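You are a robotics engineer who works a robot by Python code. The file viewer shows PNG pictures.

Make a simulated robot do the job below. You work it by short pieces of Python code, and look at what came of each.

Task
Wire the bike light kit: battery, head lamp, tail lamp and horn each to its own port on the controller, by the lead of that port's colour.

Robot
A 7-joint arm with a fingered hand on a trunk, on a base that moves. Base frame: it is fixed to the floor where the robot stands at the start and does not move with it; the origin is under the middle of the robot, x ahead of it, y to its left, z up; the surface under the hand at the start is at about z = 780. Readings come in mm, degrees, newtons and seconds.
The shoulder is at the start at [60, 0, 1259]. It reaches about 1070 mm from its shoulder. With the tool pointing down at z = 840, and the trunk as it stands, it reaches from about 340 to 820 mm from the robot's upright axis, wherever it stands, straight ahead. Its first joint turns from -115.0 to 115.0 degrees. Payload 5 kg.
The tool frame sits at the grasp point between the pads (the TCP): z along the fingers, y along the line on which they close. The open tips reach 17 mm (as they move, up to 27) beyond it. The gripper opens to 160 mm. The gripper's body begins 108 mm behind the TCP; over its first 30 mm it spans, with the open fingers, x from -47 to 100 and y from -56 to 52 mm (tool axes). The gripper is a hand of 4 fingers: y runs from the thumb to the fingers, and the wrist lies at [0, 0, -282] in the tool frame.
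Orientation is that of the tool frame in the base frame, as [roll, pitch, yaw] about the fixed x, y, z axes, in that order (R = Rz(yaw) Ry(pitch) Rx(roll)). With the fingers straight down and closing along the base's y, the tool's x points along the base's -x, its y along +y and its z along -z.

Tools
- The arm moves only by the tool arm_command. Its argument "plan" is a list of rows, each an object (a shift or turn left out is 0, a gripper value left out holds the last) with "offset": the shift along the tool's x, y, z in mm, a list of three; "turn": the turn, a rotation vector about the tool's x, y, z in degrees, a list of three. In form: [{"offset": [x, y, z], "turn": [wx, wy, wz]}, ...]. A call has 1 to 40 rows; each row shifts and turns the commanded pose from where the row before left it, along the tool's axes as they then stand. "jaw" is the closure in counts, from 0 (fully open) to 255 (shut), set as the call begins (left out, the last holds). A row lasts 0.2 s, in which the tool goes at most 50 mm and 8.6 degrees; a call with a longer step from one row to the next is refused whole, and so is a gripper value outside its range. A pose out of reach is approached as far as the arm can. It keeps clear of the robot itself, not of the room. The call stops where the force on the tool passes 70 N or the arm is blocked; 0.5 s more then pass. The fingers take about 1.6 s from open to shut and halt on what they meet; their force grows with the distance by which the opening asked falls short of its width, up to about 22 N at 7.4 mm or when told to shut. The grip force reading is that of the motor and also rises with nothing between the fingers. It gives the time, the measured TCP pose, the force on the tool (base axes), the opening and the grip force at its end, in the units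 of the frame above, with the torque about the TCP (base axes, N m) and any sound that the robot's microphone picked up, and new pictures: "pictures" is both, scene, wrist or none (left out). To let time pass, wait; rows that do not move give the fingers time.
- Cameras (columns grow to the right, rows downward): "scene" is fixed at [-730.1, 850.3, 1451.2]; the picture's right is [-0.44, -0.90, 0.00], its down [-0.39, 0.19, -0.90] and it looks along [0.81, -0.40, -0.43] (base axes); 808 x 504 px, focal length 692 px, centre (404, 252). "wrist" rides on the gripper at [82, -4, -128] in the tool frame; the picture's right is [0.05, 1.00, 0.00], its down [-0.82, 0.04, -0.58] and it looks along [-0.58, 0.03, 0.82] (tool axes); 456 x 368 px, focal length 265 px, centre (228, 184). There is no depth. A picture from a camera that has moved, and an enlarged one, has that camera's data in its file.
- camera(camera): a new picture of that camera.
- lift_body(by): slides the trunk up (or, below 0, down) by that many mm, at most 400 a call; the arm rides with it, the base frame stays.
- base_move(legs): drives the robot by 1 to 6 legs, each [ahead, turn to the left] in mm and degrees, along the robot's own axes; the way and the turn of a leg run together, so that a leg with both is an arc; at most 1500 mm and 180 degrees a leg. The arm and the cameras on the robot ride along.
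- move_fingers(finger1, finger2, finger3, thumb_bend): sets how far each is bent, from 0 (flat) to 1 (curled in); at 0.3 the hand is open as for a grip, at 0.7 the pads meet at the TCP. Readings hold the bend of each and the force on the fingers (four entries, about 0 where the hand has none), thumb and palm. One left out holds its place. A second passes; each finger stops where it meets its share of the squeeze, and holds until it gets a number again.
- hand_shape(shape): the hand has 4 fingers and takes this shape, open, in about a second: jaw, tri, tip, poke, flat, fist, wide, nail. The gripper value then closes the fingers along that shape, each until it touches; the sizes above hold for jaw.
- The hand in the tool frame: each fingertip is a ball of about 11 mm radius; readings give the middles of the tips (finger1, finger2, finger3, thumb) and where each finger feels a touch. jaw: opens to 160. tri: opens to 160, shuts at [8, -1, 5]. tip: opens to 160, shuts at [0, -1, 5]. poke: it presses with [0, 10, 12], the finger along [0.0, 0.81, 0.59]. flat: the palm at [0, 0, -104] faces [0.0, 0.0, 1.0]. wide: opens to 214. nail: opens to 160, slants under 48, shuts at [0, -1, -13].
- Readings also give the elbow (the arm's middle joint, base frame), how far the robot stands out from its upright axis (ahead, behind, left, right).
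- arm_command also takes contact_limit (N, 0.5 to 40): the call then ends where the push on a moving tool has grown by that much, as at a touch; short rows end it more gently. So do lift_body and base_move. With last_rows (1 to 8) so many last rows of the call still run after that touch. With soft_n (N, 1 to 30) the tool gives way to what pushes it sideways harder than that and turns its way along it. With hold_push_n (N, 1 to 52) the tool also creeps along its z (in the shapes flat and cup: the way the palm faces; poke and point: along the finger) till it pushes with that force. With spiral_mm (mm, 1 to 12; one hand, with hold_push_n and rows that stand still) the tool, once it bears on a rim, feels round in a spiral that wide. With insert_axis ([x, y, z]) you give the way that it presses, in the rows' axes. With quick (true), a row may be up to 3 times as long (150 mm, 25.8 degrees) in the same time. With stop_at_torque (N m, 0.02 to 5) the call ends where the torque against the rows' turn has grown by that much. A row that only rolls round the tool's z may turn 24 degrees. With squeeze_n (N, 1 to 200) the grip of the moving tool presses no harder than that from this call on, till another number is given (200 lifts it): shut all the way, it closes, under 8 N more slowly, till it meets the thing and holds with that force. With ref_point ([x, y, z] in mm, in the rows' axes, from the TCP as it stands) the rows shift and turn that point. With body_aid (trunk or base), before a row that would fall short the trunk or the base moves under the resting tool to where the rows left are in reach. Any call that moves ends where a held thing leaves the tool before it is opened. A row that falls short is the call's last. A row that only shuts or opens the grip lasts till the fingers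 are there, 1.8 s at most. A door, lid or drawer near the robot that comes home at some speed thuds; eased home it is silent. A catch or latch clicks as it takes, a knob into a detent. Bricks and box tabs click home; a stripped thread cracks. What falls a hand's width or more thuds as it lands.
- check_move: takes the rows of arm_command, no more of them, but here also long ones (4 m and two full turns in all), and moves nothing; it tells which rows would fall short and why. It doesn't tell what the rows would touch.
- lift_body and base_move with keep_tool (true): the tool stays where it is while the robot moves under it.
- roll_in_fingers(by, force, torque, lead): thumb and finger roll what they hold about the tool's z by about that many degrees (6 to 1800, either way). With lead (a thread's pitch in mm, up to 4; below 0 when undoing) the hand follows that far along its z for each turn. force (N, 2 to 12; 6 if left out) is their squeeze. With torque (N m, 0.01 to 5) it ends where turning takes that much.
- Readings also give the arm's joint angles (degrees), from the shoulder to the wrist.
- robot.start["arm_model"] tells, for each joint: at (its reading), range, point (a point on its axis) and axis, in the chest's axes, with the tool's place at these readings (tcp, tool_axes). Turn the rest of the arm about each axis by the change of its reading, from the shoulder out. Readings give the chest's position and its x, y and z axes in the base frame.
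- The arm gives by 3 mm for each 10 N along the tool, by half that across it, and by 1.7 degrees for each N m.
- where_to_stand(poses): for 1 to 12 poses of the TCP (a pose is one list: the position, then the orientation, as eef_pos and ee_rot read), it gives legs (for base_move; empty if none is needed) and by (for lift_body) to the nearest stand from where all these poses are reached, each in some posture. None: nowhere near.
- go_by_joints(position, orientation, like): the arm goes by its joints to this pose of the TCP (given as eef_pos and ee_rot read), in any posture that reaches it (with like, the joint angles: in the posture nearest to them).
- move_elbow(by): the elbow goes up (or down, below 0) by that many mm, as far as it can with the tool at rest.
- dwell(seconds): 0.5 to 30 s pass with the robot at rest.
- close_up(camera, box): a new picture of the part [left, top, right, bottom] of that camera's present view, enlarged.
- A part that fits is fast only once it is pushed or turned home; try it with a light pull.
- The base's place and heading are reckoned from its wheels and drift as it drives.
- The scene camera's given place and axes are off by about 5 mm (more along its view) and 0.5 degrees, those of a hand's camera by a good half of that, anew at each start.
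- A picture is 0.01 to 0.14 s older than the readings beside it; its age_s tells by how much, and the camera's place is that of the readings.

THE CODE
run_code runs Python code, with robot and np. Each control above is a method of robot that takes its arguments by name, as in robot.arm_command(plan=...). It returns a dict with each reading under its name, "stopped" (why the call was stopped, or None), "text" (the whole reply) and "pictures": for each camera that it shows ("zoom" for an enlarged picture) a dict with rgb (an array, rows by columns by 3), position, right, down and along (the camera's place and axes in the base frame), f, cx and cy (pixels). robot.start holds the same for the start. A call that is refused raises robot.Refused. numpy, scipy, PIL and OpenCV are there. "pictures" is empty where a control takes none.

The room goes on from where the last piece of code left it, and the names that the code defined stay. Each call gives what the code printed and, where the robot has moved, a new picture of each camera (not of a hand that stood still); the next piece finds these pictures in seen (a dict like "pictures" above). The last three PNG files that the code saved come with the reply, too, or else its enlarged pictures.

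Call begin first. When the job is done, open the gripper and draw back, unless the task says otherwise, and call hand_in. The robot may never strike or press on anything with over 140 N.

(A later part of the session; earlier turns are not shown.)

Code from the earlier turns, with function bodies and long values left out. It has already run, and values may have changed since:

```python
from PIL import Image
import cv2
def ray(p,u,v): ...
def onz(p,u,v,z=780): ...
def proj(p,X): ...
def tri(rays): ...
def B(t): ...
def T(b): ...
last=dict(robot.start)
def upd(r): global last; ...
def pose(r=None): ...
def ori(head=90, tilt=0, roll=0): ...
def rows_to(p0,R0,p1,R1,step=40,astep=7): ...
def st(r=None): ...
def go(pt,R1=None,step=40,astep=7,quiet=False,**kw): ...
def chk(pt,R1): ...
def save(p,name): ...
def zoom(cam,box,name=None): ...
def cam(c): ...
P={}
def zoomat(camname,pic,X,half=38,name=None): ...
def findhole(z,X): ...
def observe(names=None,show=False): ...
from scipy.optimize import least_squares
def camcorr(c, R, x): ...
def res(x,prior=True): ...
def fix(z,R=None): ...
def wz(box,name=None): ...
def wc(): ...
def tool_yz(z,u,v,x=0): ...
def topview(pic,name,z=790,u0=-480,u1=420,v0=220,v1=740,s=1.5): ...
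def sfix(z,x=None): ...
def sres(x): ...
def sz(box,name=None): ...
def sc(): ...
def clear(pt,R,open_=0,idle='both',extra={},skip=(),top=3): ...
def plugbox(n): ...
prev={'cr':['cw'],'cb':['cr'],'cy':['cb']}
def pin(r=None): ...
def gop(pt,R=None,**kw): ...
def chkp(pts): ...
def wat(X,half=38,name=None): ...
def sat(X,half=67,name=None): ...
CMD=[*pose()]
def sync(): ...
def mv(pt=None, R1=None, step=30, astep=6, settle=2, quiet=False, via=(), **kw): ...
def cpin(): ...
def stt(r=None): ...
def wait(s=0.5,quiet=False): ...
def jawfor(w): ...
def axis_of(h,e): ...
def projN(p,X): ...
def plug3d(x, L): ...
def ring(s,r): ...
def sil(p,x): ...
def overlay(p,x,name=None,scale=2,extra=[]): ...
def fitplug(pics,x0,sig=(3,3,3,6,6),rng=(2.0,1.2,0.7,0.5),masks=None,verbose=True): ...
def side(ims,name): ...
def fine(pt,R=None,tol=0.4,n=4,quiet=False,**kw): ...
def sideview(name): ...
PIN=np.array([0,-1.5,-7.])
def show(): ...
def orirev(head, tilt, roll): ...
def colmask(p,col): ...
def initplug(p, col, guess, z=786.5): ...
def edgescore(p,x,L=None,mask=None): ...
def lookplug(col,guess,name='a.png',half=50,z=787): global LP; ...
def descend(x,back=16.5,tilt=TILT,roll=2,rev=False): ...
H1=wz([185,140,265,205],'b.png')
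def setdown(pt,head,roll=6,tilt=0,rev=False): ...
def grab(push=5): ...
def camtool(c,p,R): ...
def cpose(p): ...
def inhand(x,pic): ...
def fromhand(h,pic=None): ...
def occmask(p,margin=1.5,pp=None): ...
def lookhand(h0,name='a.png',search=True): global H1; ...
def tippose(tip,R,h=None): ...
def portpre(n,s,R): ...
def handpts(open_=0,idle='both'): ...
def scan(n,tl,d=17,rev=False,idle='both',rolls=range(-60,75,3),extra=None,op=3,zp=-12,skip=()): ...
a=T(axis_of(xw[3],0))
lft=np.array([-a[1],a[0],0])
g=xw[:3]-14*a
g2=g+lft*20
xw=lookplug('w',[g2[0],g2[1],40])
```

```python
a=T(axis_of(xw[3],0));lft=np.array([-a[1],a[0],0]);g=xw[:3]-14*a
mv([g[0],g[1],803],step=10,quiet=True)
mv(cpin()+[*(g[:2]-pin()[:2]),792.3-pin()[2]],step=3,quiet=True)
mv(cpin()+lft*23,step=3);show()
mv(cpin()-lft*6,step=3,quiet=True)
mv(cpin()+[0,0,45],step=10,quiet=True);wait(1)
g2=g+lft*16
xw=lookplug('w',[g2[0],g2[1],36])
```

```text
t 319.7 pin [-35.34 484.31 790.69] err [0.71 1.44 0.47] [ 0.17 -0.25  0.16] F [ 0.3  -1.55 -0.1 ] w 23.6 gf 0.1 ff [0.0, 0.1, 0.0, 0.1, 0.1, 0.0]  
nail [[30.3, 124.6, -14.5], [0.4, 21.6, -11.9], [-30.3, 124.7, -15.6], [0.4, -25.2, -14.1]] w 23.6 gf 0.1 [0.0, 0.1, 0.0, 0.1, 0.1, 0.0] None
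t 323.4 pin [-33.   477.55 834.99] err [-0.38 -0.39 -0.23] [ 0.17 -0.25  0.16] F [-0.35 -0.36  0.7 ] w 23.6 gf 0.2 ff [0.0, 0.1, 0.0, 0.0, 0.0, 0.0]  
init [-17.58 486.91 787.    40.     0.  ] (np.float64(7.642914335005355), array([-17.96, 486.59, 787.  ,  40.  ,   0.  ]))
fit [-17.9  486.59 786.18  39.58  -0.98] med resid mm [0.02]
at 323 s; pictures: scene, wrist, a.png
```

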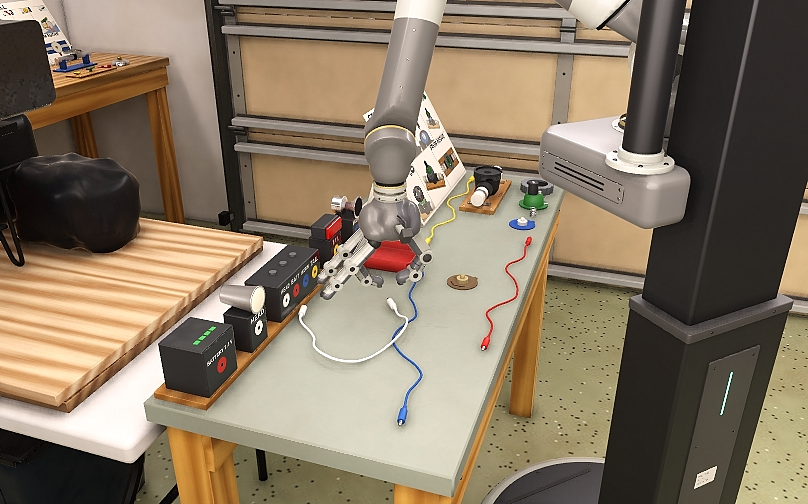

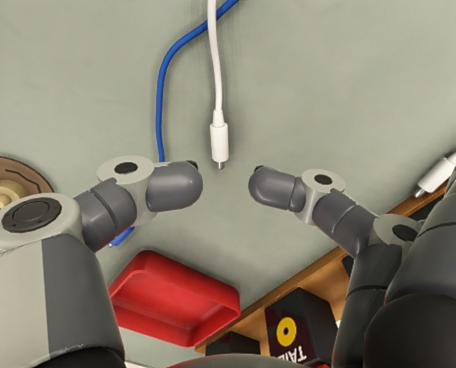

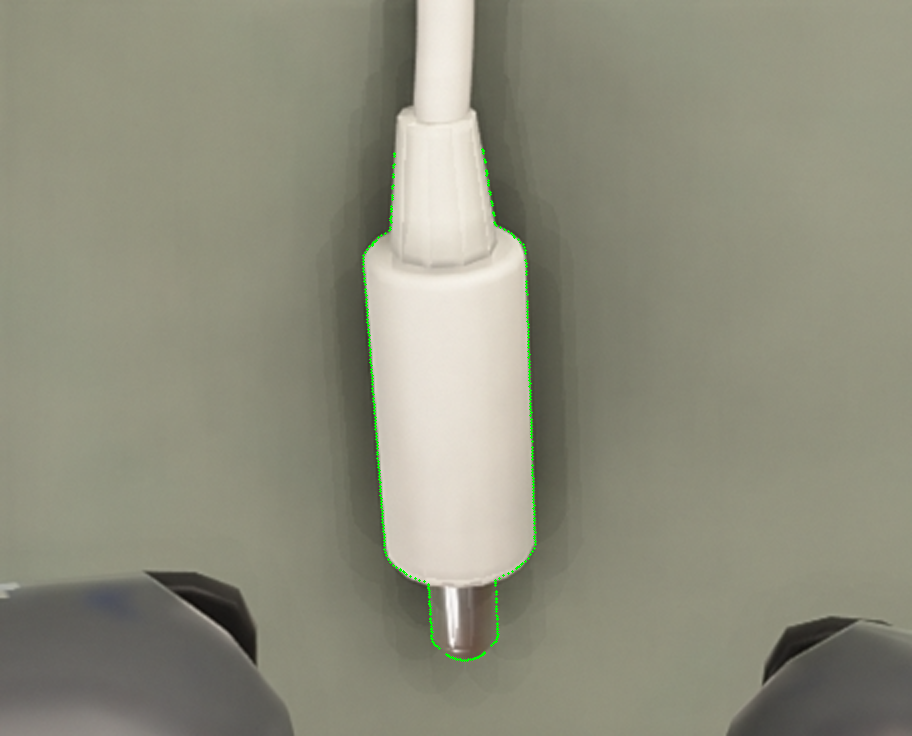

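```python
def grab(push=4,lift=26):
    r=upd(robot.arm_command(plan=[{}]*4,hold_push_n=push));show()
    r=upd(robot.arm_command(plan=[{}]*8,jaw=255,squeeze_n=5,hold_push_n=push+3));show()
    p,R=pose();CMD[0]=p.copy()
    r=mv(cpin()+[0,0,lift],step=6,quiet=True);wait(1,True);show()
    sync()
descend(xw,back=17.5,tilt=0,roll=0.5)
grab(lift=45)
HH=lookhand((np.array([-18,-1,-7.]),np.array([-1,0,0.])),'b.png')
```

```text
t 328.6 pin [-33.44 474.81 785.19] err [0. 0. 0.] [0. 0. 0.] F [-0.27 -0.71  3.  ] w 24.1 gf 0.0 ff [0.1, 0.1, 0.0, 0.0, 1.5, 0.0] STOP: stopped in row 11: the force on the tool changed by as much as was asked; the commanded pose now lies on the row's line, as far along as the tool got {'touch': [None, None, None, [0.5, -25.2, -2.4]]}
off target [-2.02 -0.67]
nail [[30.3, 124.6, -14.5], [0.4, 21.6, -11.9], [-30.3, 124.7, -15.6], [-0.3, -23.9, -13.6]] w 24.1 gf 0.0 [0.1, 0.1, 0.0, 0.0, 1.5, 0.0] [None, None, None, [0.5, -25.2, -2.4]]
nail [[30.3, 124.6, -14.5], [0.4, 21.6, -11.9], [-30.3, 124.7, -15.6], [-0.2, -25.2, -13.9]] w 24.2 gf 0.0 [0.0, 0.1, 0.1, 0.1, 4.4, 0.0] [None, None, None, [0.6, -25.3, -1.9]]
nail [[30.2, 114.1, -6.9], [-0.7, 10.8, -11.9], [-30.4, 114.2, -5.2], [0.6, -18.4, -15.6]] w 5.9 gf 4.9 [3.5, 3.6, 3.5, 0.0, 5.3, 0.1] [[30.2, 114.1, 1.5], [-0.3, 2.7, -9.8], [-30.4, 113.6, 1.7], [-0.4, -9.9, -7.9]]
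nail [[29.7, 101.5, 2.5], [-0.7, 10.8, -11.9], [-29.8, 100.1, 1.7], [0.4, -17.9, -14.5]] w 5.7 gf 5.3 [0.1, 3.4, 0.0, 0.1, 3.5, 0.0] [None, [0.6, 2.6, -9.1], None, [0.2, -7.1, -9.6]]
in hand [-21.79  -1.39  -6.48] tip [-31.19  -1.45  -7.9 ] tilt -8.6 yaw -0.3
at 335 s; pictures: scene, wrist, b.png
```

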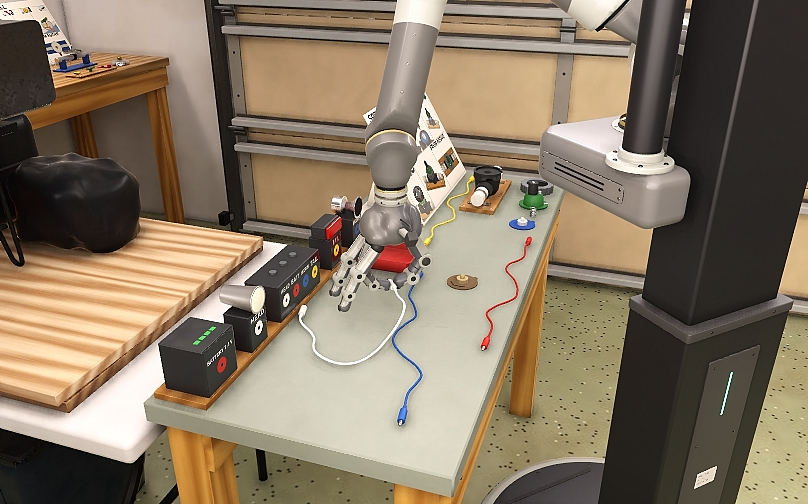

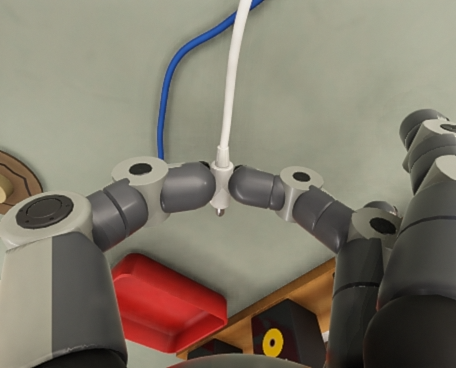

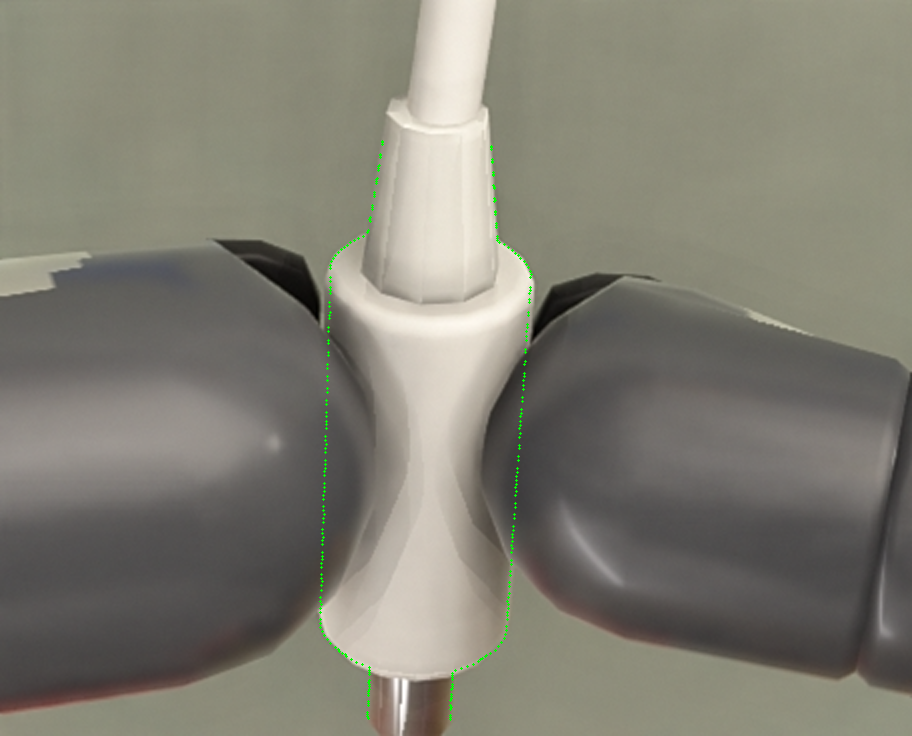

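```python
mv([103,545,840],ori(90,10,0),step=20,via=[([20,490,845],ori(60,5,0))]);wait();show()
RA=wz([128,60,328,300],'a.png')
RS=sat([103,545,815],90,'b.png')
for u in (100,103,106):
    print(u,[proj(RA,B([u,v,809])).round(0) for v in (495,520,580,600)])
```

```text
t 338.1 pin [103.45 546.62 841.89] err [0.45 1.66 1.89] [ 0.3  -0.   -0.24] F [-0.07 -0.35 -0.8 ] w 5.7 gf 4.9 ff [0.0, 3.4, 0.0, 0.0, 3.5, 0.0]  {'touch': [None, [-0.3, 3.2, -10.2], None, [-0.4, -8.1, -9.9]]}
t 338.6 pin [103.45 546.62 841.89] err [0.45 1.66 1.89] [ 0.3  -0.   -0.24] F [0.2  0.78 0.  ] w 5.7 gf 5.1 ff [0.0, 3.4, 0.1, 0.0, 3.4, 0.0]  {'touch': [None, [-0.1, 2.9, -10.4], None, [0.1, -7.5, -10.0]]}
nail [[29.7, 101.5, 2.5], [-0.7, 10.8, -11.9], [-29.8, 100.1, 1.7], [0.4, -17.9, -14.5]] w 5.7 gf 5.1 [0.0, 3.4, 0.1, 0.0, 3.4, 0.0] [None, [-0.1, 2.9, -10.4], None, [0.1, -7.5, -10.0]]
100 [array([234., -14.]), array([230.,  58.]), array([224., 175.]), array([223., 204.])]
103 [array([225., -14.]), array([222.,  57.]), array([218., 175.]), array([217., 204.])]
106 [array([216., -14.]), array([214.,  57.]), array([212., 175.]), array([211., 204.])]
at 339 s; pictures: scene, wrist, a.png, b.png
```

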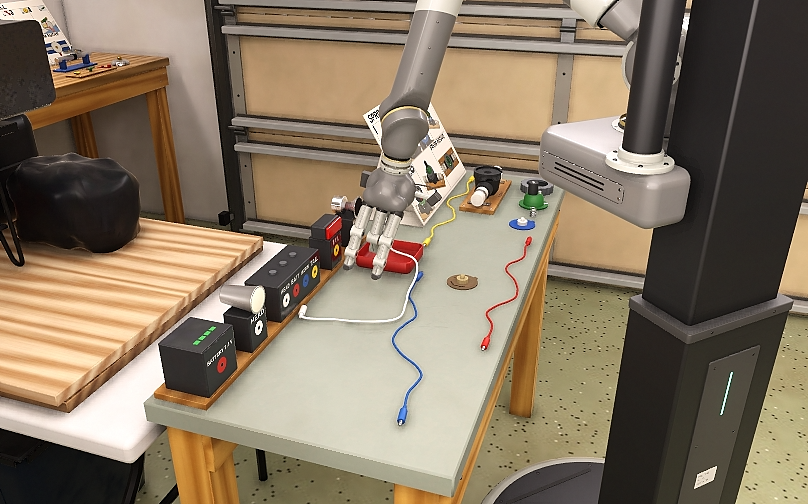

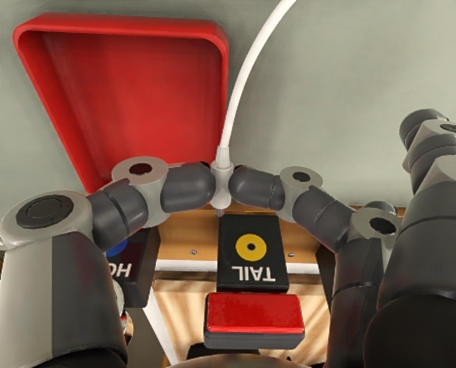

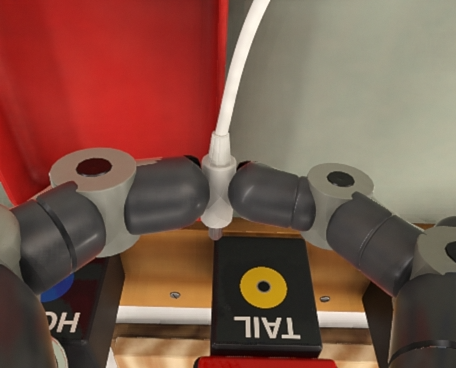

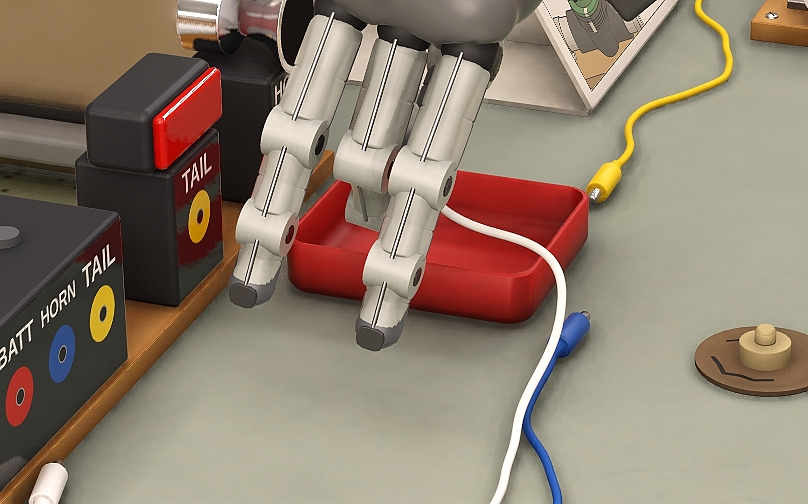

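```python
RA=wz([180,20,280,140])
im=cv2.resize(RA['rgb'],None,fx=2,fy=2)
for u in (100,102,104,106,108):
    for v in range(490,570,3):
        a=proj(RA,B([u,v,809]))*2;cv2.circle(im,(int(a[0]),int(a[1])),1,(0,255,255) if u==104 else (255,255,0),-1)
Image.fromarray(im).save('a.png')
HH=lookhand(HH,'b.png');print(fromhand(HH,H1))
```

```text
in hand [-21.31  -1.4   -7.1 ] tip [-30.72  -1.47  -8.44] tilt -8.1 yaw -0.4
[102.94 568.34 847.09  89.27  18.33]
at 339 s; pictures: a.png, b.png
```

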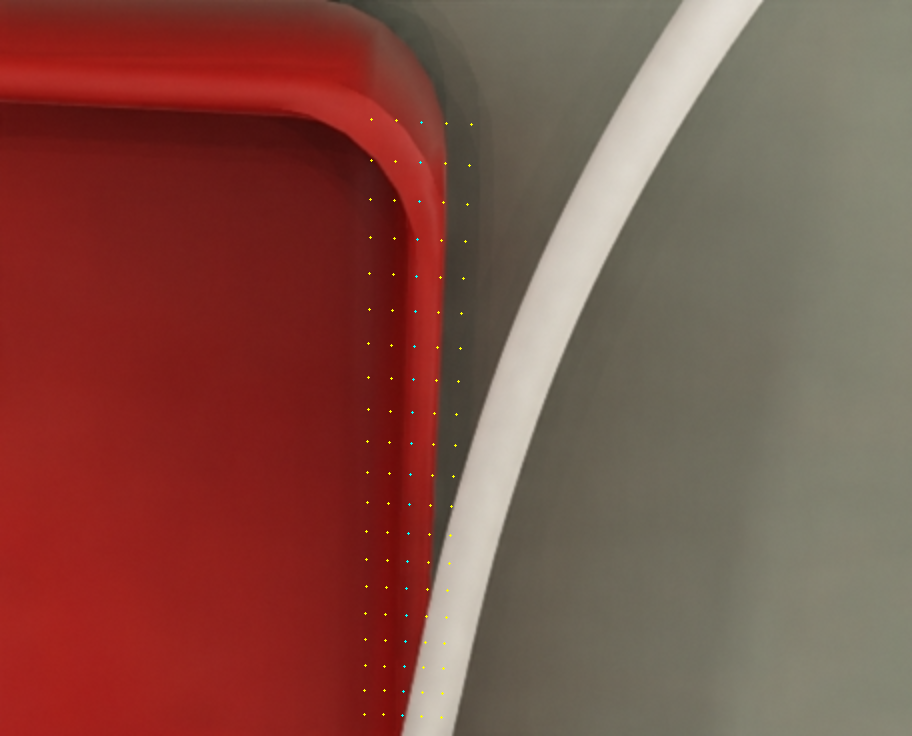

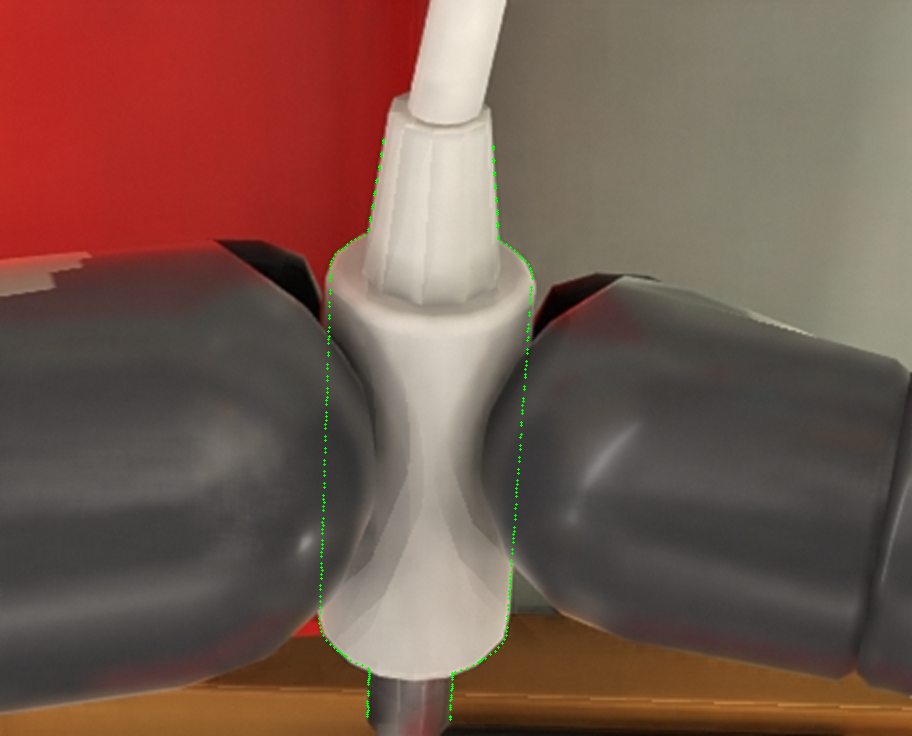

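```python
def cpinc():
    pic=wc();p,R=cpose(pic);return T(p+R@PIN)
mv(cpin()+[0.2,0,-20],ori(90.5,2,0),step=5);print(cpinc())
e=103.2-cpinc()[0]
r=mv(cpin()+[e,0,-12],step=1,contact_limit=3,settle=0);show();print(cpinc())
for i in range(4):
    r=mv(cpin()+[0,0,-1.5],step=0.75,settle=2);show()
    if last['wrist_force'][2]>16:break
zoom('wrist',[173,125,277,225],'a.png');
```

```text
t 340.2 pin [104.11 546.7  818.79] err [ 0.9   1.73 -1.2 ] [ 0.2   0.1  -0.34] F [0.42 0.29 0.5 ] w 5.7 gf 4.9 ff [0.1, 3.4, 0.0, 0.0, 3.5, 0.1]  {'touch': [None, [-0.6, 2.7, -9.5], None, [-0.3, -8.8, -10.2]]}
[104.45 546.69 820.14]
t 343.1 pin [104.49 544.94 813.39] err [0. 0. 0.] [0. 0. 0.] F [-0.5   0.49  2.1 ] w 6.1 gf 4.8 ff [0.1, 4.1, 0.0, 0.0, 4.6, 0.0] STOP: stopped in row 12: the force on the tool changed by as much as was asked; the commanded pose now lies on the row's line, as far along as the tool got {'touch': [None, [0.6, 2.9, -9.0], None, [-0.6, -8.2, -10.7]]}
nail [[29.7, 101.5, 2.5], [-0.7, 10.8, -11.9], [-29.8, 100.1, 1.7], [0.4, -17.9, -14.5]] w 6.1 gf 4.8 [0.1, 4.1, 0.0, 0.0, 4.6, 0.0] [None, [0.6, 2.9, -9.0], None, [-0.6, -8.2, -10.7]]
[101.8  545.99 812.72]
t 344.0 pin [101.72 545.96 812.29] err [-2.77  1.03  0.4 ] [0. 0. 0.] F [ 0.29 -0.85  5.1 ] w 6.6 gf 4.8 ff [0.0, 5.4, 0.0, 0.0, 6.1, 0.0]  {'touch': [None, [-0.6, 3.1, -10.4], None, [0.2, -7.6, -10.6]]}
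nail [[29.7, 101.5, 2.5], [-0.7, 10.8, -11.9], [-29.8, 100.1, 1.7], [0.3, -18.5, -14.9]] w 6.6 gf 4.8 [0.0, 5.4, 0.0, 0.0, 6.1, 0.0] [None, [-0.6, 3.1, -10.4], None, [0.2, -7.6, -10.6]]
t 344.9 pin [102.35 546.31 811.79] err [-2.14  1.39  1.4 ] [0.1 0.  0. ] F [0.92 0.08 7.1 ] w 6.6 gf 4.6 ff [0.0, 6.7, 0.0, 0.1, 7.8, 0.1]  {'touch': [None, [0.5, 3.2, -10.0], None, [-0.1, -7.4, -11.2]]}
nail [[29.7, 101.5, 2.5], [-0.1, 10.3, -12.5], [-29.8, 100.1, 1.7], [0.3, -18.5, -14.9]] w 6.6 gf 4.6 [0.0, 6.7, 0.0, 0.1, 7.8, 0.1] [None, [0.5, 3.2, -10.0], None, [-0.1, -7.4, -11.2]]
t 345.8 pin [103.55 546.11 811.29] err [-0.93  1.19  2.4 ] [0.1 0.  0. ] F [ 1.57 -1.4   9.9 ] w 7.8 gf 5.4 ff [0.1, 7.7, 0.1, 0.1, 9.1, 0.1]  {'touch': [None, [0.8, 2.6, -11.7], None, [-0.4, -8.6, -12.3]]}
nail [[29.7, 101.5, 2.5], [-0.1, 10.3, -12.5], [-29.8, 100.1, 1.7], [0.3, -18.5, -14.9]] w 7.8 gf 5.4 [0.1, 7.7, 0.1, 0.1, 9.1, 0.1] [None, [0.8, 2.6, -11.7], None, [-0.4, -8.6, -12.3]]
t 346.7 pin [103.54 546.11 811.09] err [-0.93  1.19  3.7 ] [ 0.1 -0.1 -0. ] F [ 0.45 -2.26 11.1 ] w 7.6 gf 4.7 ff [0.0, 7.8, 0.0, 0.1, 9.5, 0.0]  {'touch': [None, [-0.1, 3.3, -11.2], None, [0.3, -7.5, -12.0]]}
nail [[29.7, 101.5, 2.5], [-0.1, 10.3, -12.5], [-29.8, 100.1, 1.7], [0.3, -18.5, -14.9]] w 7.6 gf 4.7 [0.0, 7.8, 0.0, 0.1, 9.5, 0.0] [None, [-0.1, 3.3, -11.2], None, [0.3, -7.5, -12.0]]
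at 347 s; pictures: scene, wrist, a.png
```

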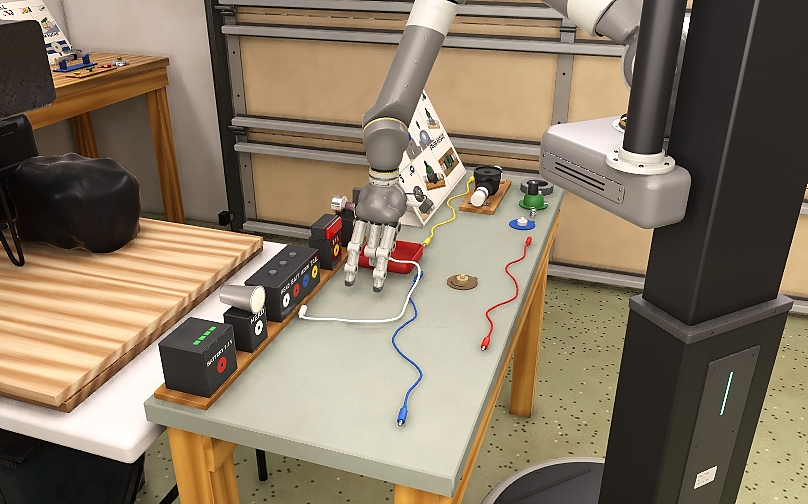

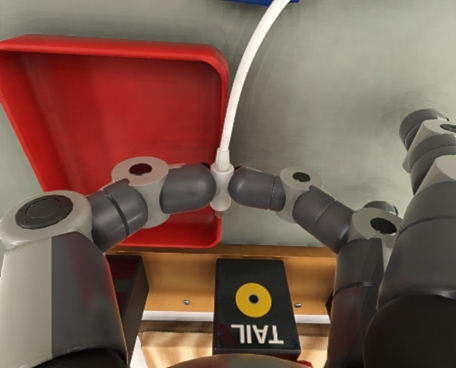

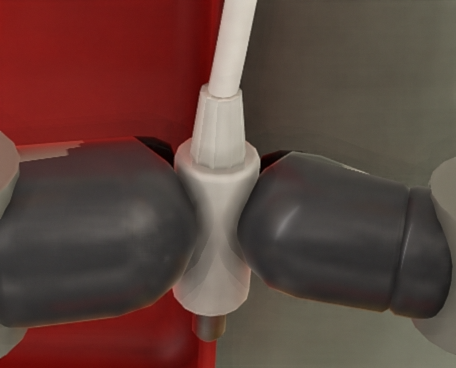

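```python
r=mv(squeeze_n=2,settle=4);show()
for i in range(4):
    r=mv(cpin()+[0,0,-1.2],step=0.6,settle=2);show()
    if last['wrist_force'][2]>18 or cpinc()[2]<807.3:break
print(cpinc())
zoom('wrist',[173,125,277,225],'a.png');
```

```text
t 348.0 pin [103.17 547.88 810.69] err [-1.31  2.95  3.3 ] [ 0.1 -0.1 -0. ] F [ 1.22 -1.19 12.  ] w 8.5 gf 1.2 ff [0.0, 6.2, 0.0, 0.0, 8.4, 0.0]  {'touch': [None, [0.3, 3.1, -11.2], None, [-0.3, -8.1, -12.3]]}
nail [[30.3, 113.5, -5.2], [-0.1, 10.3, -12.5], [-29.7, 113.6, -6.3], [0.3, -18.5, -14.9]] w 8.5 gf 1.2 [0.0, 6.2, 0.0, 0.0, 8.4, 0.0] [None, [0.3, 3.1, -11.2], None, [-0.3, -8.1, -12.3]]
t 349.2 pin [103.24 547.95 810.29] err [-1.24  3.03  4.1 ] [ 0.1 -0.1 -0. ] F [ 1.01 -1.69 12.4 ] w 8.6 gf 2.2 ff [0.1, 6.3, 0.1, 0.0, 8.8, 0.0]  {'touch': [None, [0.5, 4.0, -12.7], None, [0.1, -8.2, -12.5]]}
nail [[29.8, 113.1, -7.1], [-0.2, 12.0, -13.8], [-29.5, 116.9, -7.2], [0.3, -18.5, -14.9]] w 8.6 gf 2.2 [0.1, 6.3, 0.1, 0.0, 8.8, 0.0] [None, [0.5, 4.0, -12.7], None, [0.1, -8.2, -12.5]]
t 350.4 pin [102.77 546.88 807.59] err [-1.72  1.96  2.6 ] [0.1 0.  0. ] F [1.06 0.22 5.8 ] w 8.0 gf 2.0 ff [0.1, 4.5, 0.0, 0.1, 5.9, 0.0]  {'touch': [None, [0.3, 3.9, -13.6], None, [0.0, -7.5, -14.7]]}
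nail [[30.1, 115.2, -6.7], [0.5, 12.0, -12.1], [-29.5, 116.9, -7.2], [0.3, -18.6, -14.0]] w 8.0 gf 2.0 [0.1, 4.5, 0.0, 0.1, 5.9, 0.0] [None, [0.3, 3.9, -13.6], None, [0.0, -7.5, -14.7]]
[101.41 546.72 806.4 ]
at 350 s; pictures: scene, wrist, a.png
```

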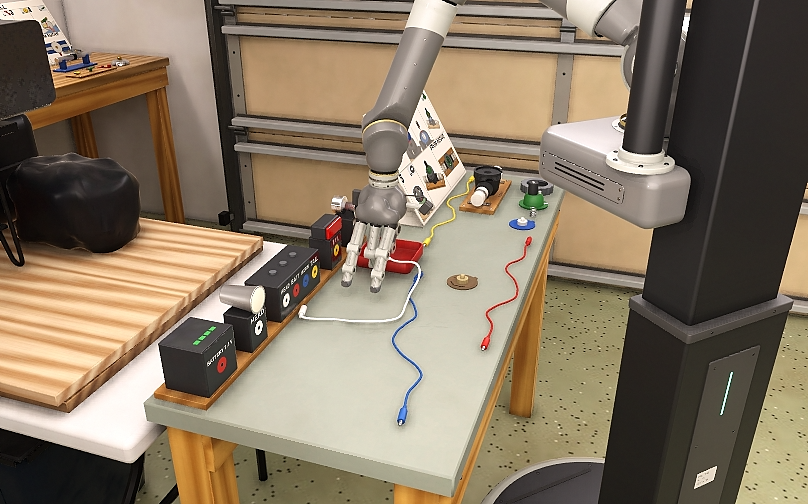

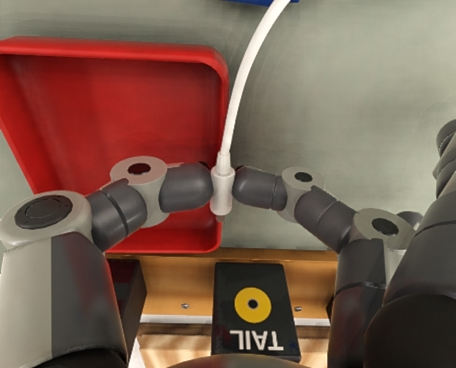

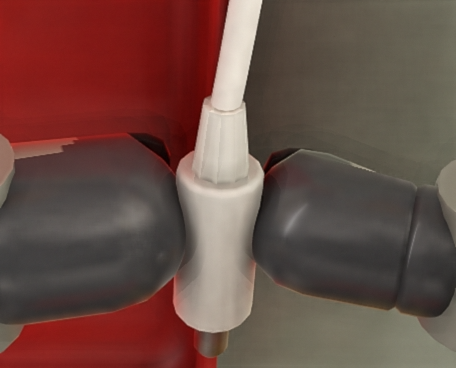

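```python
r=mv(cpin()+[0,0,1.2],step=0.6,squeeze_n=3,settle=3);show()
PIN=np.array([0,-2.5,-13.5])
c=cpin();print(c,pin())
for tl in (20,35,44):
    R=ori(90.5,tl,7);print(tl,clear(pin()-T(R@PIN),R,0,skip=('tray',)))
for tl in (12,24,34,44):
    r=mv(c,ori(90.5,tl,min(7,tl/4)),astep=2,contact_limit=8);show()
    if r['stopped']:break
zoom('wrist',[173,125,277,225],'a.png');sat([103,545,815],90,'b.png');
```

```text
t 351.6 pin [101.99 546.65 807.79] err [-2.5   1.74  1.6 ] [0.2 0.  0.1] F [1.4  1.15 3.6 ] w 7.4 gf 3.0 ff [0.1, 4.3, 0.0, 0.1, 5.7, 0.0]  {'touch': [None, [0.1, 4.2, -12.1], None, [-0.2, -7.5, -13.8]]}
nail [[29.6, 113.1, -4.8], [0.5, 12.0, -12.1], [-29.4, 111.0, -3.9], [-0.2, -18.7, -14.1]] w 7.4 gf 3.0 [0.1, 4.3, 0.0, 0.1, 5.7, 0.0] [None, [0.1, 4.2, -12.1], None, [-0.2, -7.5, -13.8]]
[105.5  544.69 812.69] [103.01 546.39 814.28]
20 [(8.2, 'table', 'f1'), (21.0, 'table', 'th'), (24.2, 'table', 'f2')]
35 [(3.5, 'table', 'f1'), (20.9, 'table', 'th'), (24.4, 'table', 'f2')]
44 [(1.6, 'table', 'f1'), (12.9, 'disck', 'cam'), (20.9, 'table', 'th')]
t 353.4 pin [103.37 546.75 813.87] err [-2.12  2.01  1.17] [-0.18 -0.07  0.08] F [-0.76 -1.21  3.1 ] w 7.2 gf 3.4 ff [0.1, 5.1, 0.1, 0.0, 4.5, 0.0]  {'touch': [None, [0.2, 4.2, -12.7], None, [-0.2, -8.2, -13.9]]}
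nail [[30.9, 110.2, -4.9], [0.5, 12.0, -12.1], [-29.4, 111.0, -3.9], [-0.5, -18.3, -13.7]] w 7.2 gf 3.4 [0.1, 5.1, 0.1, 0.0, 4.5, 0.0] [None, [0.2, 4.2, -12.7], None, [-0.2, -8.2, -13.9]]
t 355.4 pin [103.09 545.56 811.42] err [-2.45  0.81 -1.28] [-0.16 -0.05  0.5 ] F [ 0.   -0.28  2.1 ] w 6.8 gf 3.0 ff [0.0, 4.1, 0.0, 0.0, 4.6, 0.0]  {'touch': [None, [-0.9, 3.9, -14.0], None, [0.5, -7.8, -14.7]]}
nail [[30.9, 110.2, -4.9], [0.5, 12.0, -12.1], [-29.4, 111.0, -3.9], [-0.5, -18.3, -13.7]] w 6.8 gf 3.0 [0.0, 4.1, 0.0, 0.0, 4.6, 0.0] [None, [-0.9, 3.9, -14.0], None, [0.5, -7.8, -14.7]]
t 357.2 pin [104.06 545.85 811.34] err [-1.47  1.1  -1.38] [-0.31  0.09  0.1 ] F [-0.07  0.07  1.6 ] w 6.7 gf 3.0 ff [0.0, 3.6, 0.0, 0.0, 4.0, 0.1]  {'touch': [None, [-1.7, 4.2, -13.5], None, [-1.5, -6.6, -13.8]]}
nail [[30.9, 110.2, -4.9], [0.5, 12.0, -12.1], [-29.4, 111.0, -3.9], [-0.5, -18.3, -13.7]] w 6.7 gf 3.0 [0.0, 3.6, 0.0, 0.0, 4.0, 0.1] [None, [-1.7, 4.2, -13.5], None, [-1.5, -6.6, -13.8]]
t 358.8 pin [104.04 547.7  810.57] err [-1.53  2.94 -2.15] [-0.28  0.11  0.35] F [-0.21  0.21  0.5 ] w 6.6 gf 3.2 ff [0.0, 3.5, 0.1, 0.0, 3.4, 0.0]  {'touch': [None, [-0.9, 4.2, -14.6], None, [-1.4, -7.2, -14.6]]}
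nail [[30.9, 110.2, -4.9], [0.5, 12.0, -12.1], [-29.4, 111.0, -3.9], [-0.5, -18.3, -13.7]] w 6.6 gf 3.2 [0.0, 3.5, 0.1, 0.0, 3.4, 0.0] [None, [-0.9, 4.2, -14.6], None, [-1.4, -7.2, -14.6]]
at 359 s; pictures: scene, wrist, a.png, b.png
```

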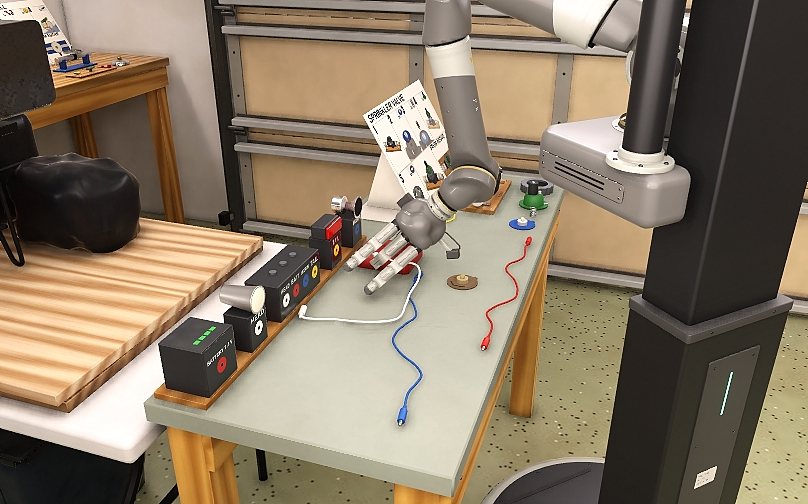

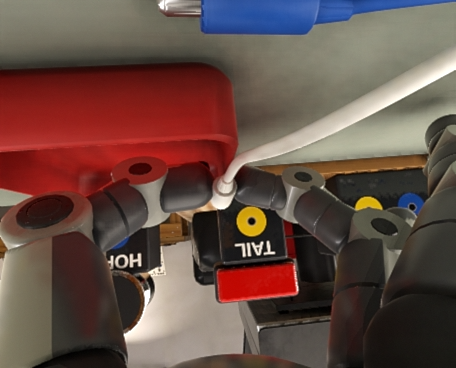

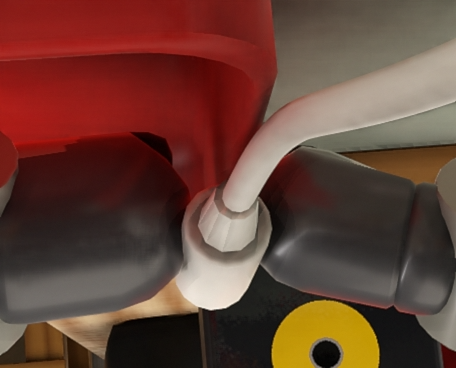

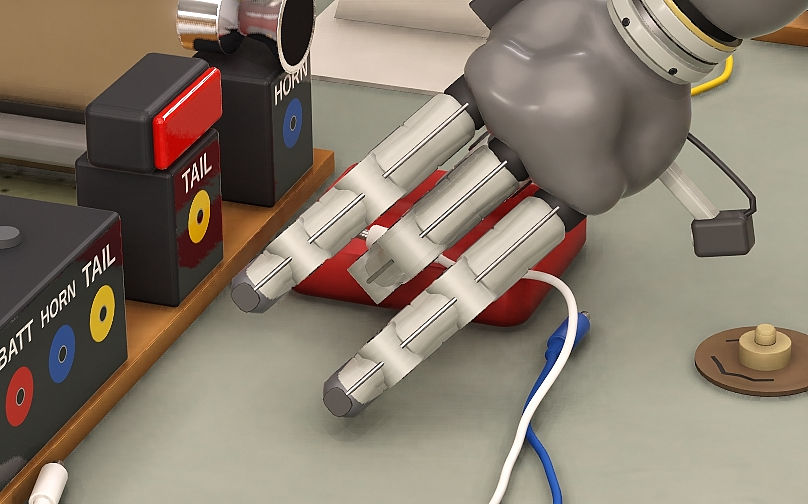

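```python
r=mv(cpin()+[0,0,2],squeeze_n=10,settle=3,quiet=True);show()
r=mv(cpin()+[0,0,14],squeeze_n=200,step=5,settle=3,quiet=True);show()
mv([20,540,850],ori(90,38,30),step=15,astep=4);wait(1);show()
def h_of(tl,yaw=0,d=20,c=(0,-2,-13.5)):
    tl,yaw=np.radians([tl,yaw]);a=np.array([-np.cos(tl)*np.cos(yaw),np.sin(yaw),np.sin(tl)*np.cos(yaw)]);return np.array(c)+d*a,a
H1=wz([183,145,267,225],'a.png')
H2=sat(pin()+[0,10,0],67,'b.png')
```

```text
nail [[29.6, 104.6, -0.6], [0.5, 12.0, -12.1], [-29.1, 104.0, 0.2], [-0.5, -18.3, -13.7]] w 5.8 gf 4.7 [0.1, 4.7, 0.0, 0.0, 4.6, 0.0] [None, [-0.6, 3.8, -13.5], None, [-1.2, -7.7, -14.7]]
nail [[30.3, 96.5, 4.3], [0.1, 11.8, -12.0], [-29.9, 95.8, 4.3], [0.1, -16.6, -15.5]] w 5.7 gf 10.5 [0.0, 8.9, 0.0, 0.0, 8.8, 0.1] [None, [-1.3, 4.0, -13.5], None, [-0.9, -6.8, -15.5]]
t 363.3 pin [ 17.94 542.37 849.17] err [-2.17  2.26 -0.84] [-0.18  0.14  0.64] F [-0.64  0.2   0.2 ] w 5.1 gf 9.7 ff [0.0, 9.4, 0.1, 0.0, 9.2, 0.1]  {'touch': [None, [-1.0, 3.6, -14.3], None, [-1.0, -6.9, -15.4]]}
t 364.3 pin [ 17.65 542.64 848.87] err [-2.46  2.54 -1.14] [-0.18  0.14  0.64] F [-0.35 -0.07 -1.1 ] w 5.1 gf 10.0 ff [0.0, 9.4, 0.0, 0.1, 9.2, 0.0]  {'touch': [None, [-1.0, 4.2, -14.2], None, [-1.9, -6.9, -14.6]]}
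nail [[30.3, 95.1, 4.9], [-0.3, 12.0, -12.2], [-30.3, 94.5, 5.3], [0.3, -17.7, -13.5]] w 5.1 gf 10.0 [0.0, 9.4, 0.0, 0.1, 9.2, 0.0] [None, [-1.0, 4.2, -14.2], None, [-1.9, -6.9, -14.6]]
at 364 s; pictures: scene, wrist, a.png, b.png
```

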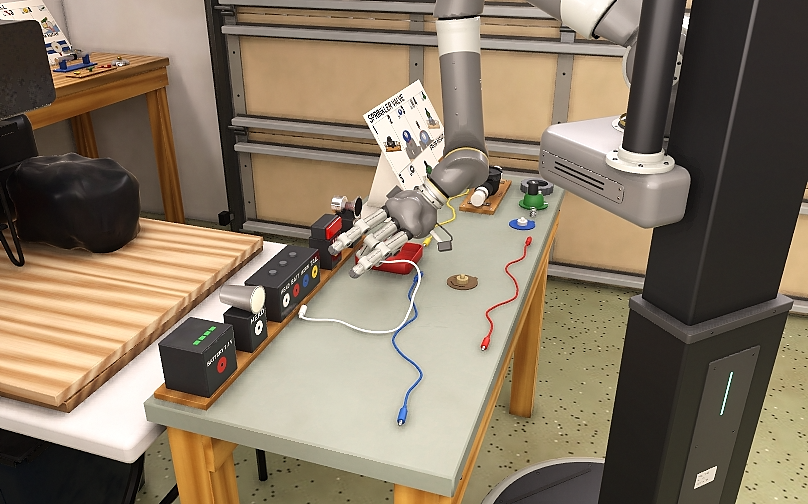

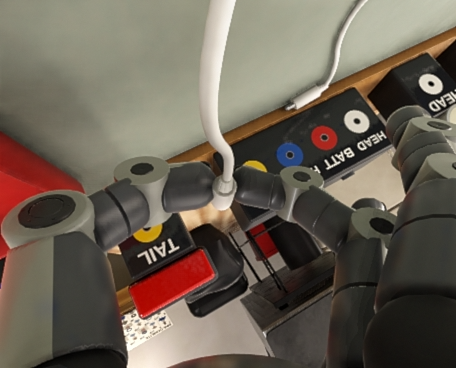

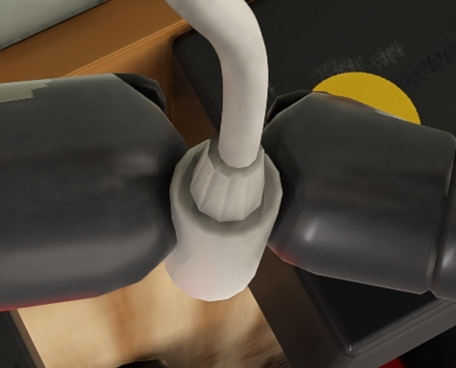

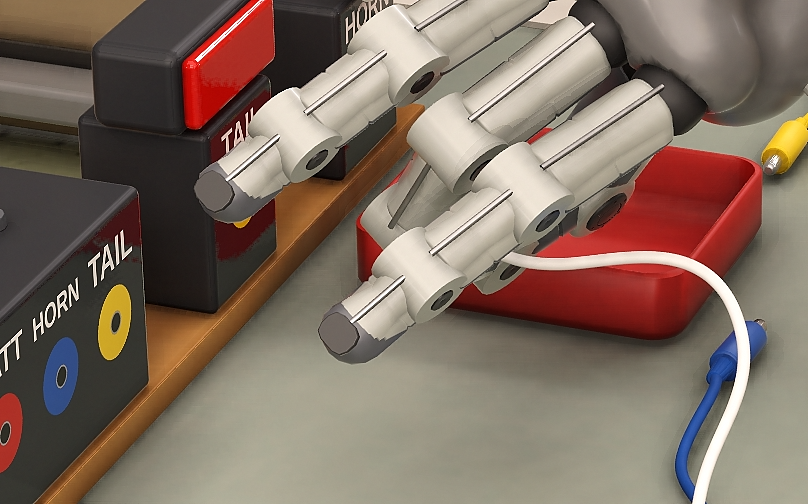

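```python
def drawrings(p,x,im,scale):
    for s_,r_ in[(-26,5.6),(-35.8,2.95),(9.5,1.7)]:
        for a in projN(p,plug3d(x,ring(s_,r_)[::2]))*scale:cv2.circle(im,(int(a[0]),int(a[1])),1,(255,0,255),-1)
def lookhand2(tl0,yaw0,d0,c0=(0,-2,-13.5),name='a.png',wide=True,pic=None):
    global H1,HP
    H1=pic or wz([187,152,263,213+10])
    x0=fromhand(h_of(tl0,yaw0,d0,c0),H1);m1=occmask(H1,-1.5);best=(-1,x0)
    if wide:
        for it in range(2):
            f=edgescore(H1,best[1],mask=m1);best=(-1,x0)
            for dt in np.arange(-8,8.1,2):
                for dyw in np.arange(-6,6.1,2):
                    for dy in np.arange(-1.5,1.6,0.5):
                        for dz in np.arange(-2,2.1,0.5):
                            t=np.radians(tl0);c=np.array(c0)+[-dz*np.sin(t),dy,-dz*np.cos(t)]
                            x=fromhand(h_of(tl0+dt,yaw0+dyw,d0,c),H1);s_=f(x)
                            if s_>best[0]:best=(s_,x)
    a=best[1]
    x=fitplug([H1],a,sig=(1.0,0.7,1.0,5,5),rng=(0.8,.6,.4),masks=[m1],verbose=False)
    h=inhand(x,H1);tl=np.degrees(np.arctan2(h[1][2],-h[1][0]));yw=np.degrees(np.arcsin(h[1][1]))
    d=(h[0]-np.array([0,-2,-13.5]))@h[1];c=h[0]-d*h[1];HP=(tl,yw,d,c)
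    print('tilt %.1f yaw %.1f d %.1f'%(tl,yw,d),'c',c,'tip',h[0]+9.5*h[1])
    im=overlay(H1,x);drawrings(H1,x,im,2)
    if name:Image.fromarray(im).save(name)
    return h
HH=lookhand2(38,-4,20)
r=mv(squeeze_n=16,settle=5,quiet=True);wait(1,True);show()
r=mv(squeeze_n=200,settle=5,quiet=True);wait(2,True);show()
HH=lookhand2(*HP,name='b.png')
```

```text
tilt 44.5 yaw 1.2 d 20.2 c [  1.25  -0.4  -12.28] tip [-19.93   0.23   8.56]
nail [[30.3, 95.1, 4.9], [-0.3, 12.0, -12.2], [-30.3, 94.5, 5.3], [0.3, -17.7, -13.5]] w 5.5 gf 7.3 [0.1, 7.7, 0.1, 0.0, 7.8, 0.1] [None, [-0.5, 4.4, -13.4], None, [-0.2, -6.8, -15.1]]
nail [[30.3, 95.1, 4.9], [0.7, 11.3, -11.8], [-30.3, 94.5, 5.3], [0.3, -17.7, -13.5]] w 5.3 gf 10.1 [0.0, 9.0, 0.1, 0.0, 8.7, 0.0] [None, [-0.6, 3.5, -13.3], None, [-0.8, -6.8, -14.5]]
tilt 43.6 yaw -0.8 d 20.1 c [  1.33  -0.14 -12.06] tip [-20.11  -0.58   8.34]
at 370 s; pictures: scene, wrist, a.png, b.png
```

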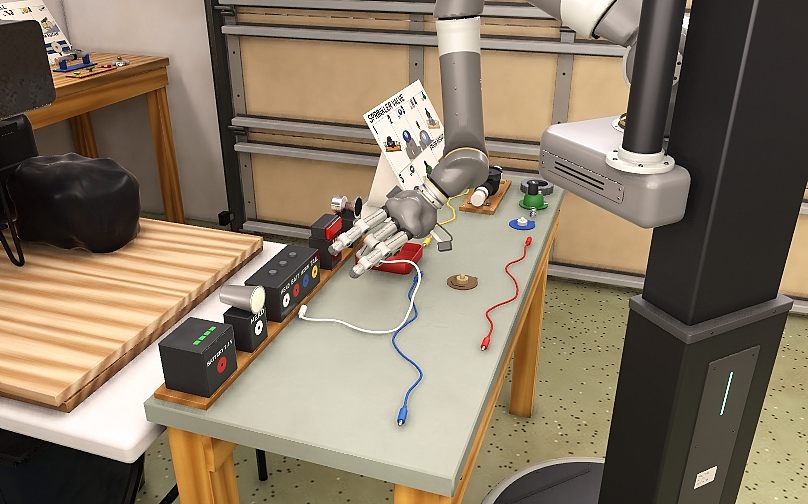

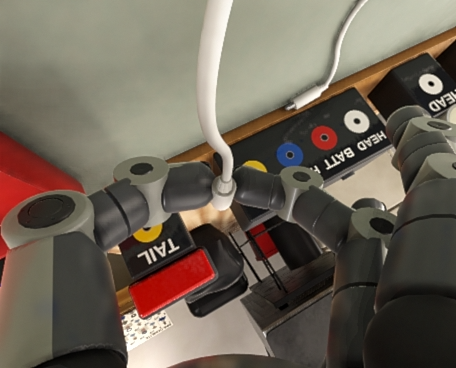

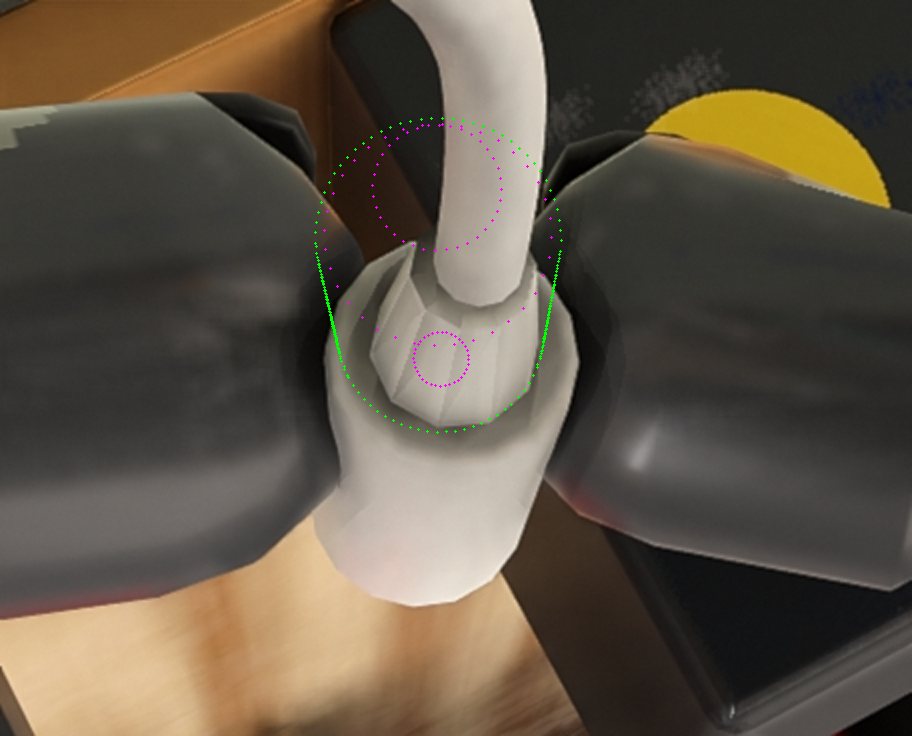

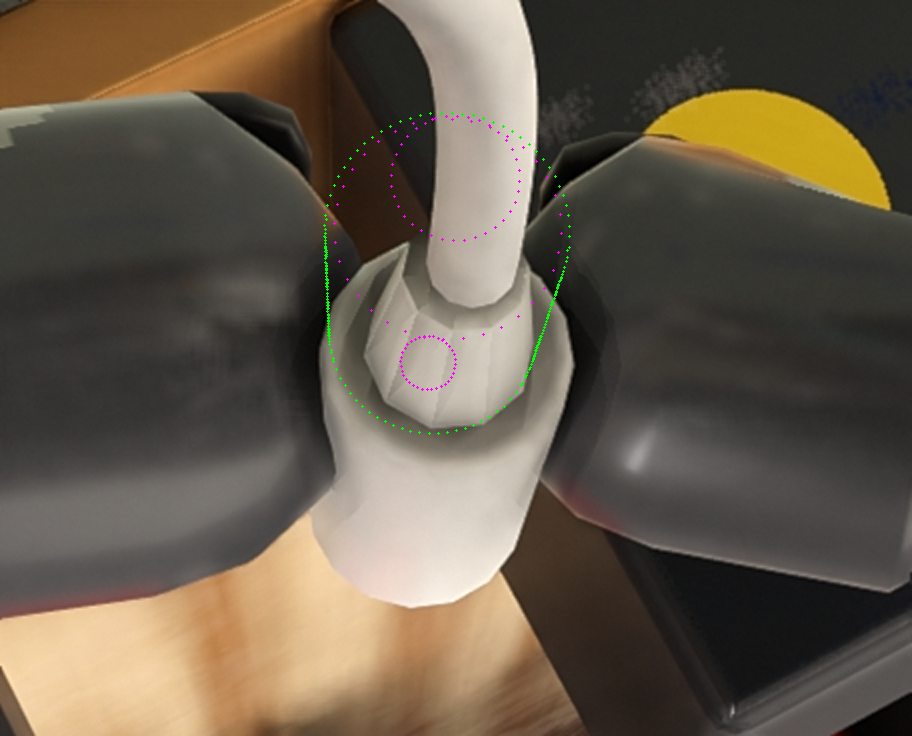

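```python
def seed(pic,rear,front,d=20,scale=2):
    p,R=cpose(pic)
    o,d1=ray(pic,rear[0]/scale,rear[1]/scale);_,d2=ray(pic,front[0]/scale,front[1]/scale)
    o=R.T@(o-p);d1=R.T@d1;d2=R.T@d2
    def f(t):
        A=o+t[0]*d1;F=o+t[1]*d2;a=(F-A)/np.linalg.norm(F-A)
        return [np.linalg.norm(F-A)-24.8,((F+0.6*a-np.array([0,-2,-13.5]))@a-d)]
    t=least_squares(f,[135,159]).x;A=o+t[0]*d1;F=o+t[1]*d2;a=(F-A)/np.linalg.norm(F-A)
    print('rear radius px',scale*pic['f']*6.08/t[0])
    return F+0.6*a,a
def hpar(h):
    tl=np.degrees(np.arctan2(h[1][2],-h[1][0]));yw=np.degrees(np.arcsin(h[1][1]))
    d=(h[0]-np.array([0,-2,-13.5]))@h[1];return tl,yw,d,h[0]-d*h[1]
def refit(h,pic=None,name='a.png',rng=(0.8,.6,.4),sig=(1.0,0.7,1.0,5,5)):
    global H1,HP
    H1=pic or wz([187,152,263,223])
    x=fitplug([H1],fromhand(h,H1),sig=sig,rng=rng,masks=[occmask(H1,-3)],verbose=False)
    h=inhand(x,H1);HP=hpar(h)
    print('tilt %.1f yaw %.1f d %.1f'%HP[:3],'c',HP[3],'tip',h[0]+9.5*h[1])
    im=overlay(H1,x);drawrings(H1,x,im,2)
    if name:Image.fromarray(im).save(name)
    return h
HH=seed(H1,(447,348),(419,502));print(hpar(HH))
HH=refit(HH,H1)
```

```text
rear radius px 124.46307001457482
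(np.float64(33.76526669467456), np.float64(-2.201421857531469), np.float64(19.999999997862748), array([ -2.89,  -0.09, -17.68]))
tilt 34.3 yaw -2.6 d 19.5 c [ -3.17  -0.04 -17.98] tip [-27.11  -1.35  -1.65]
at 370 s; pictures: a.png
```

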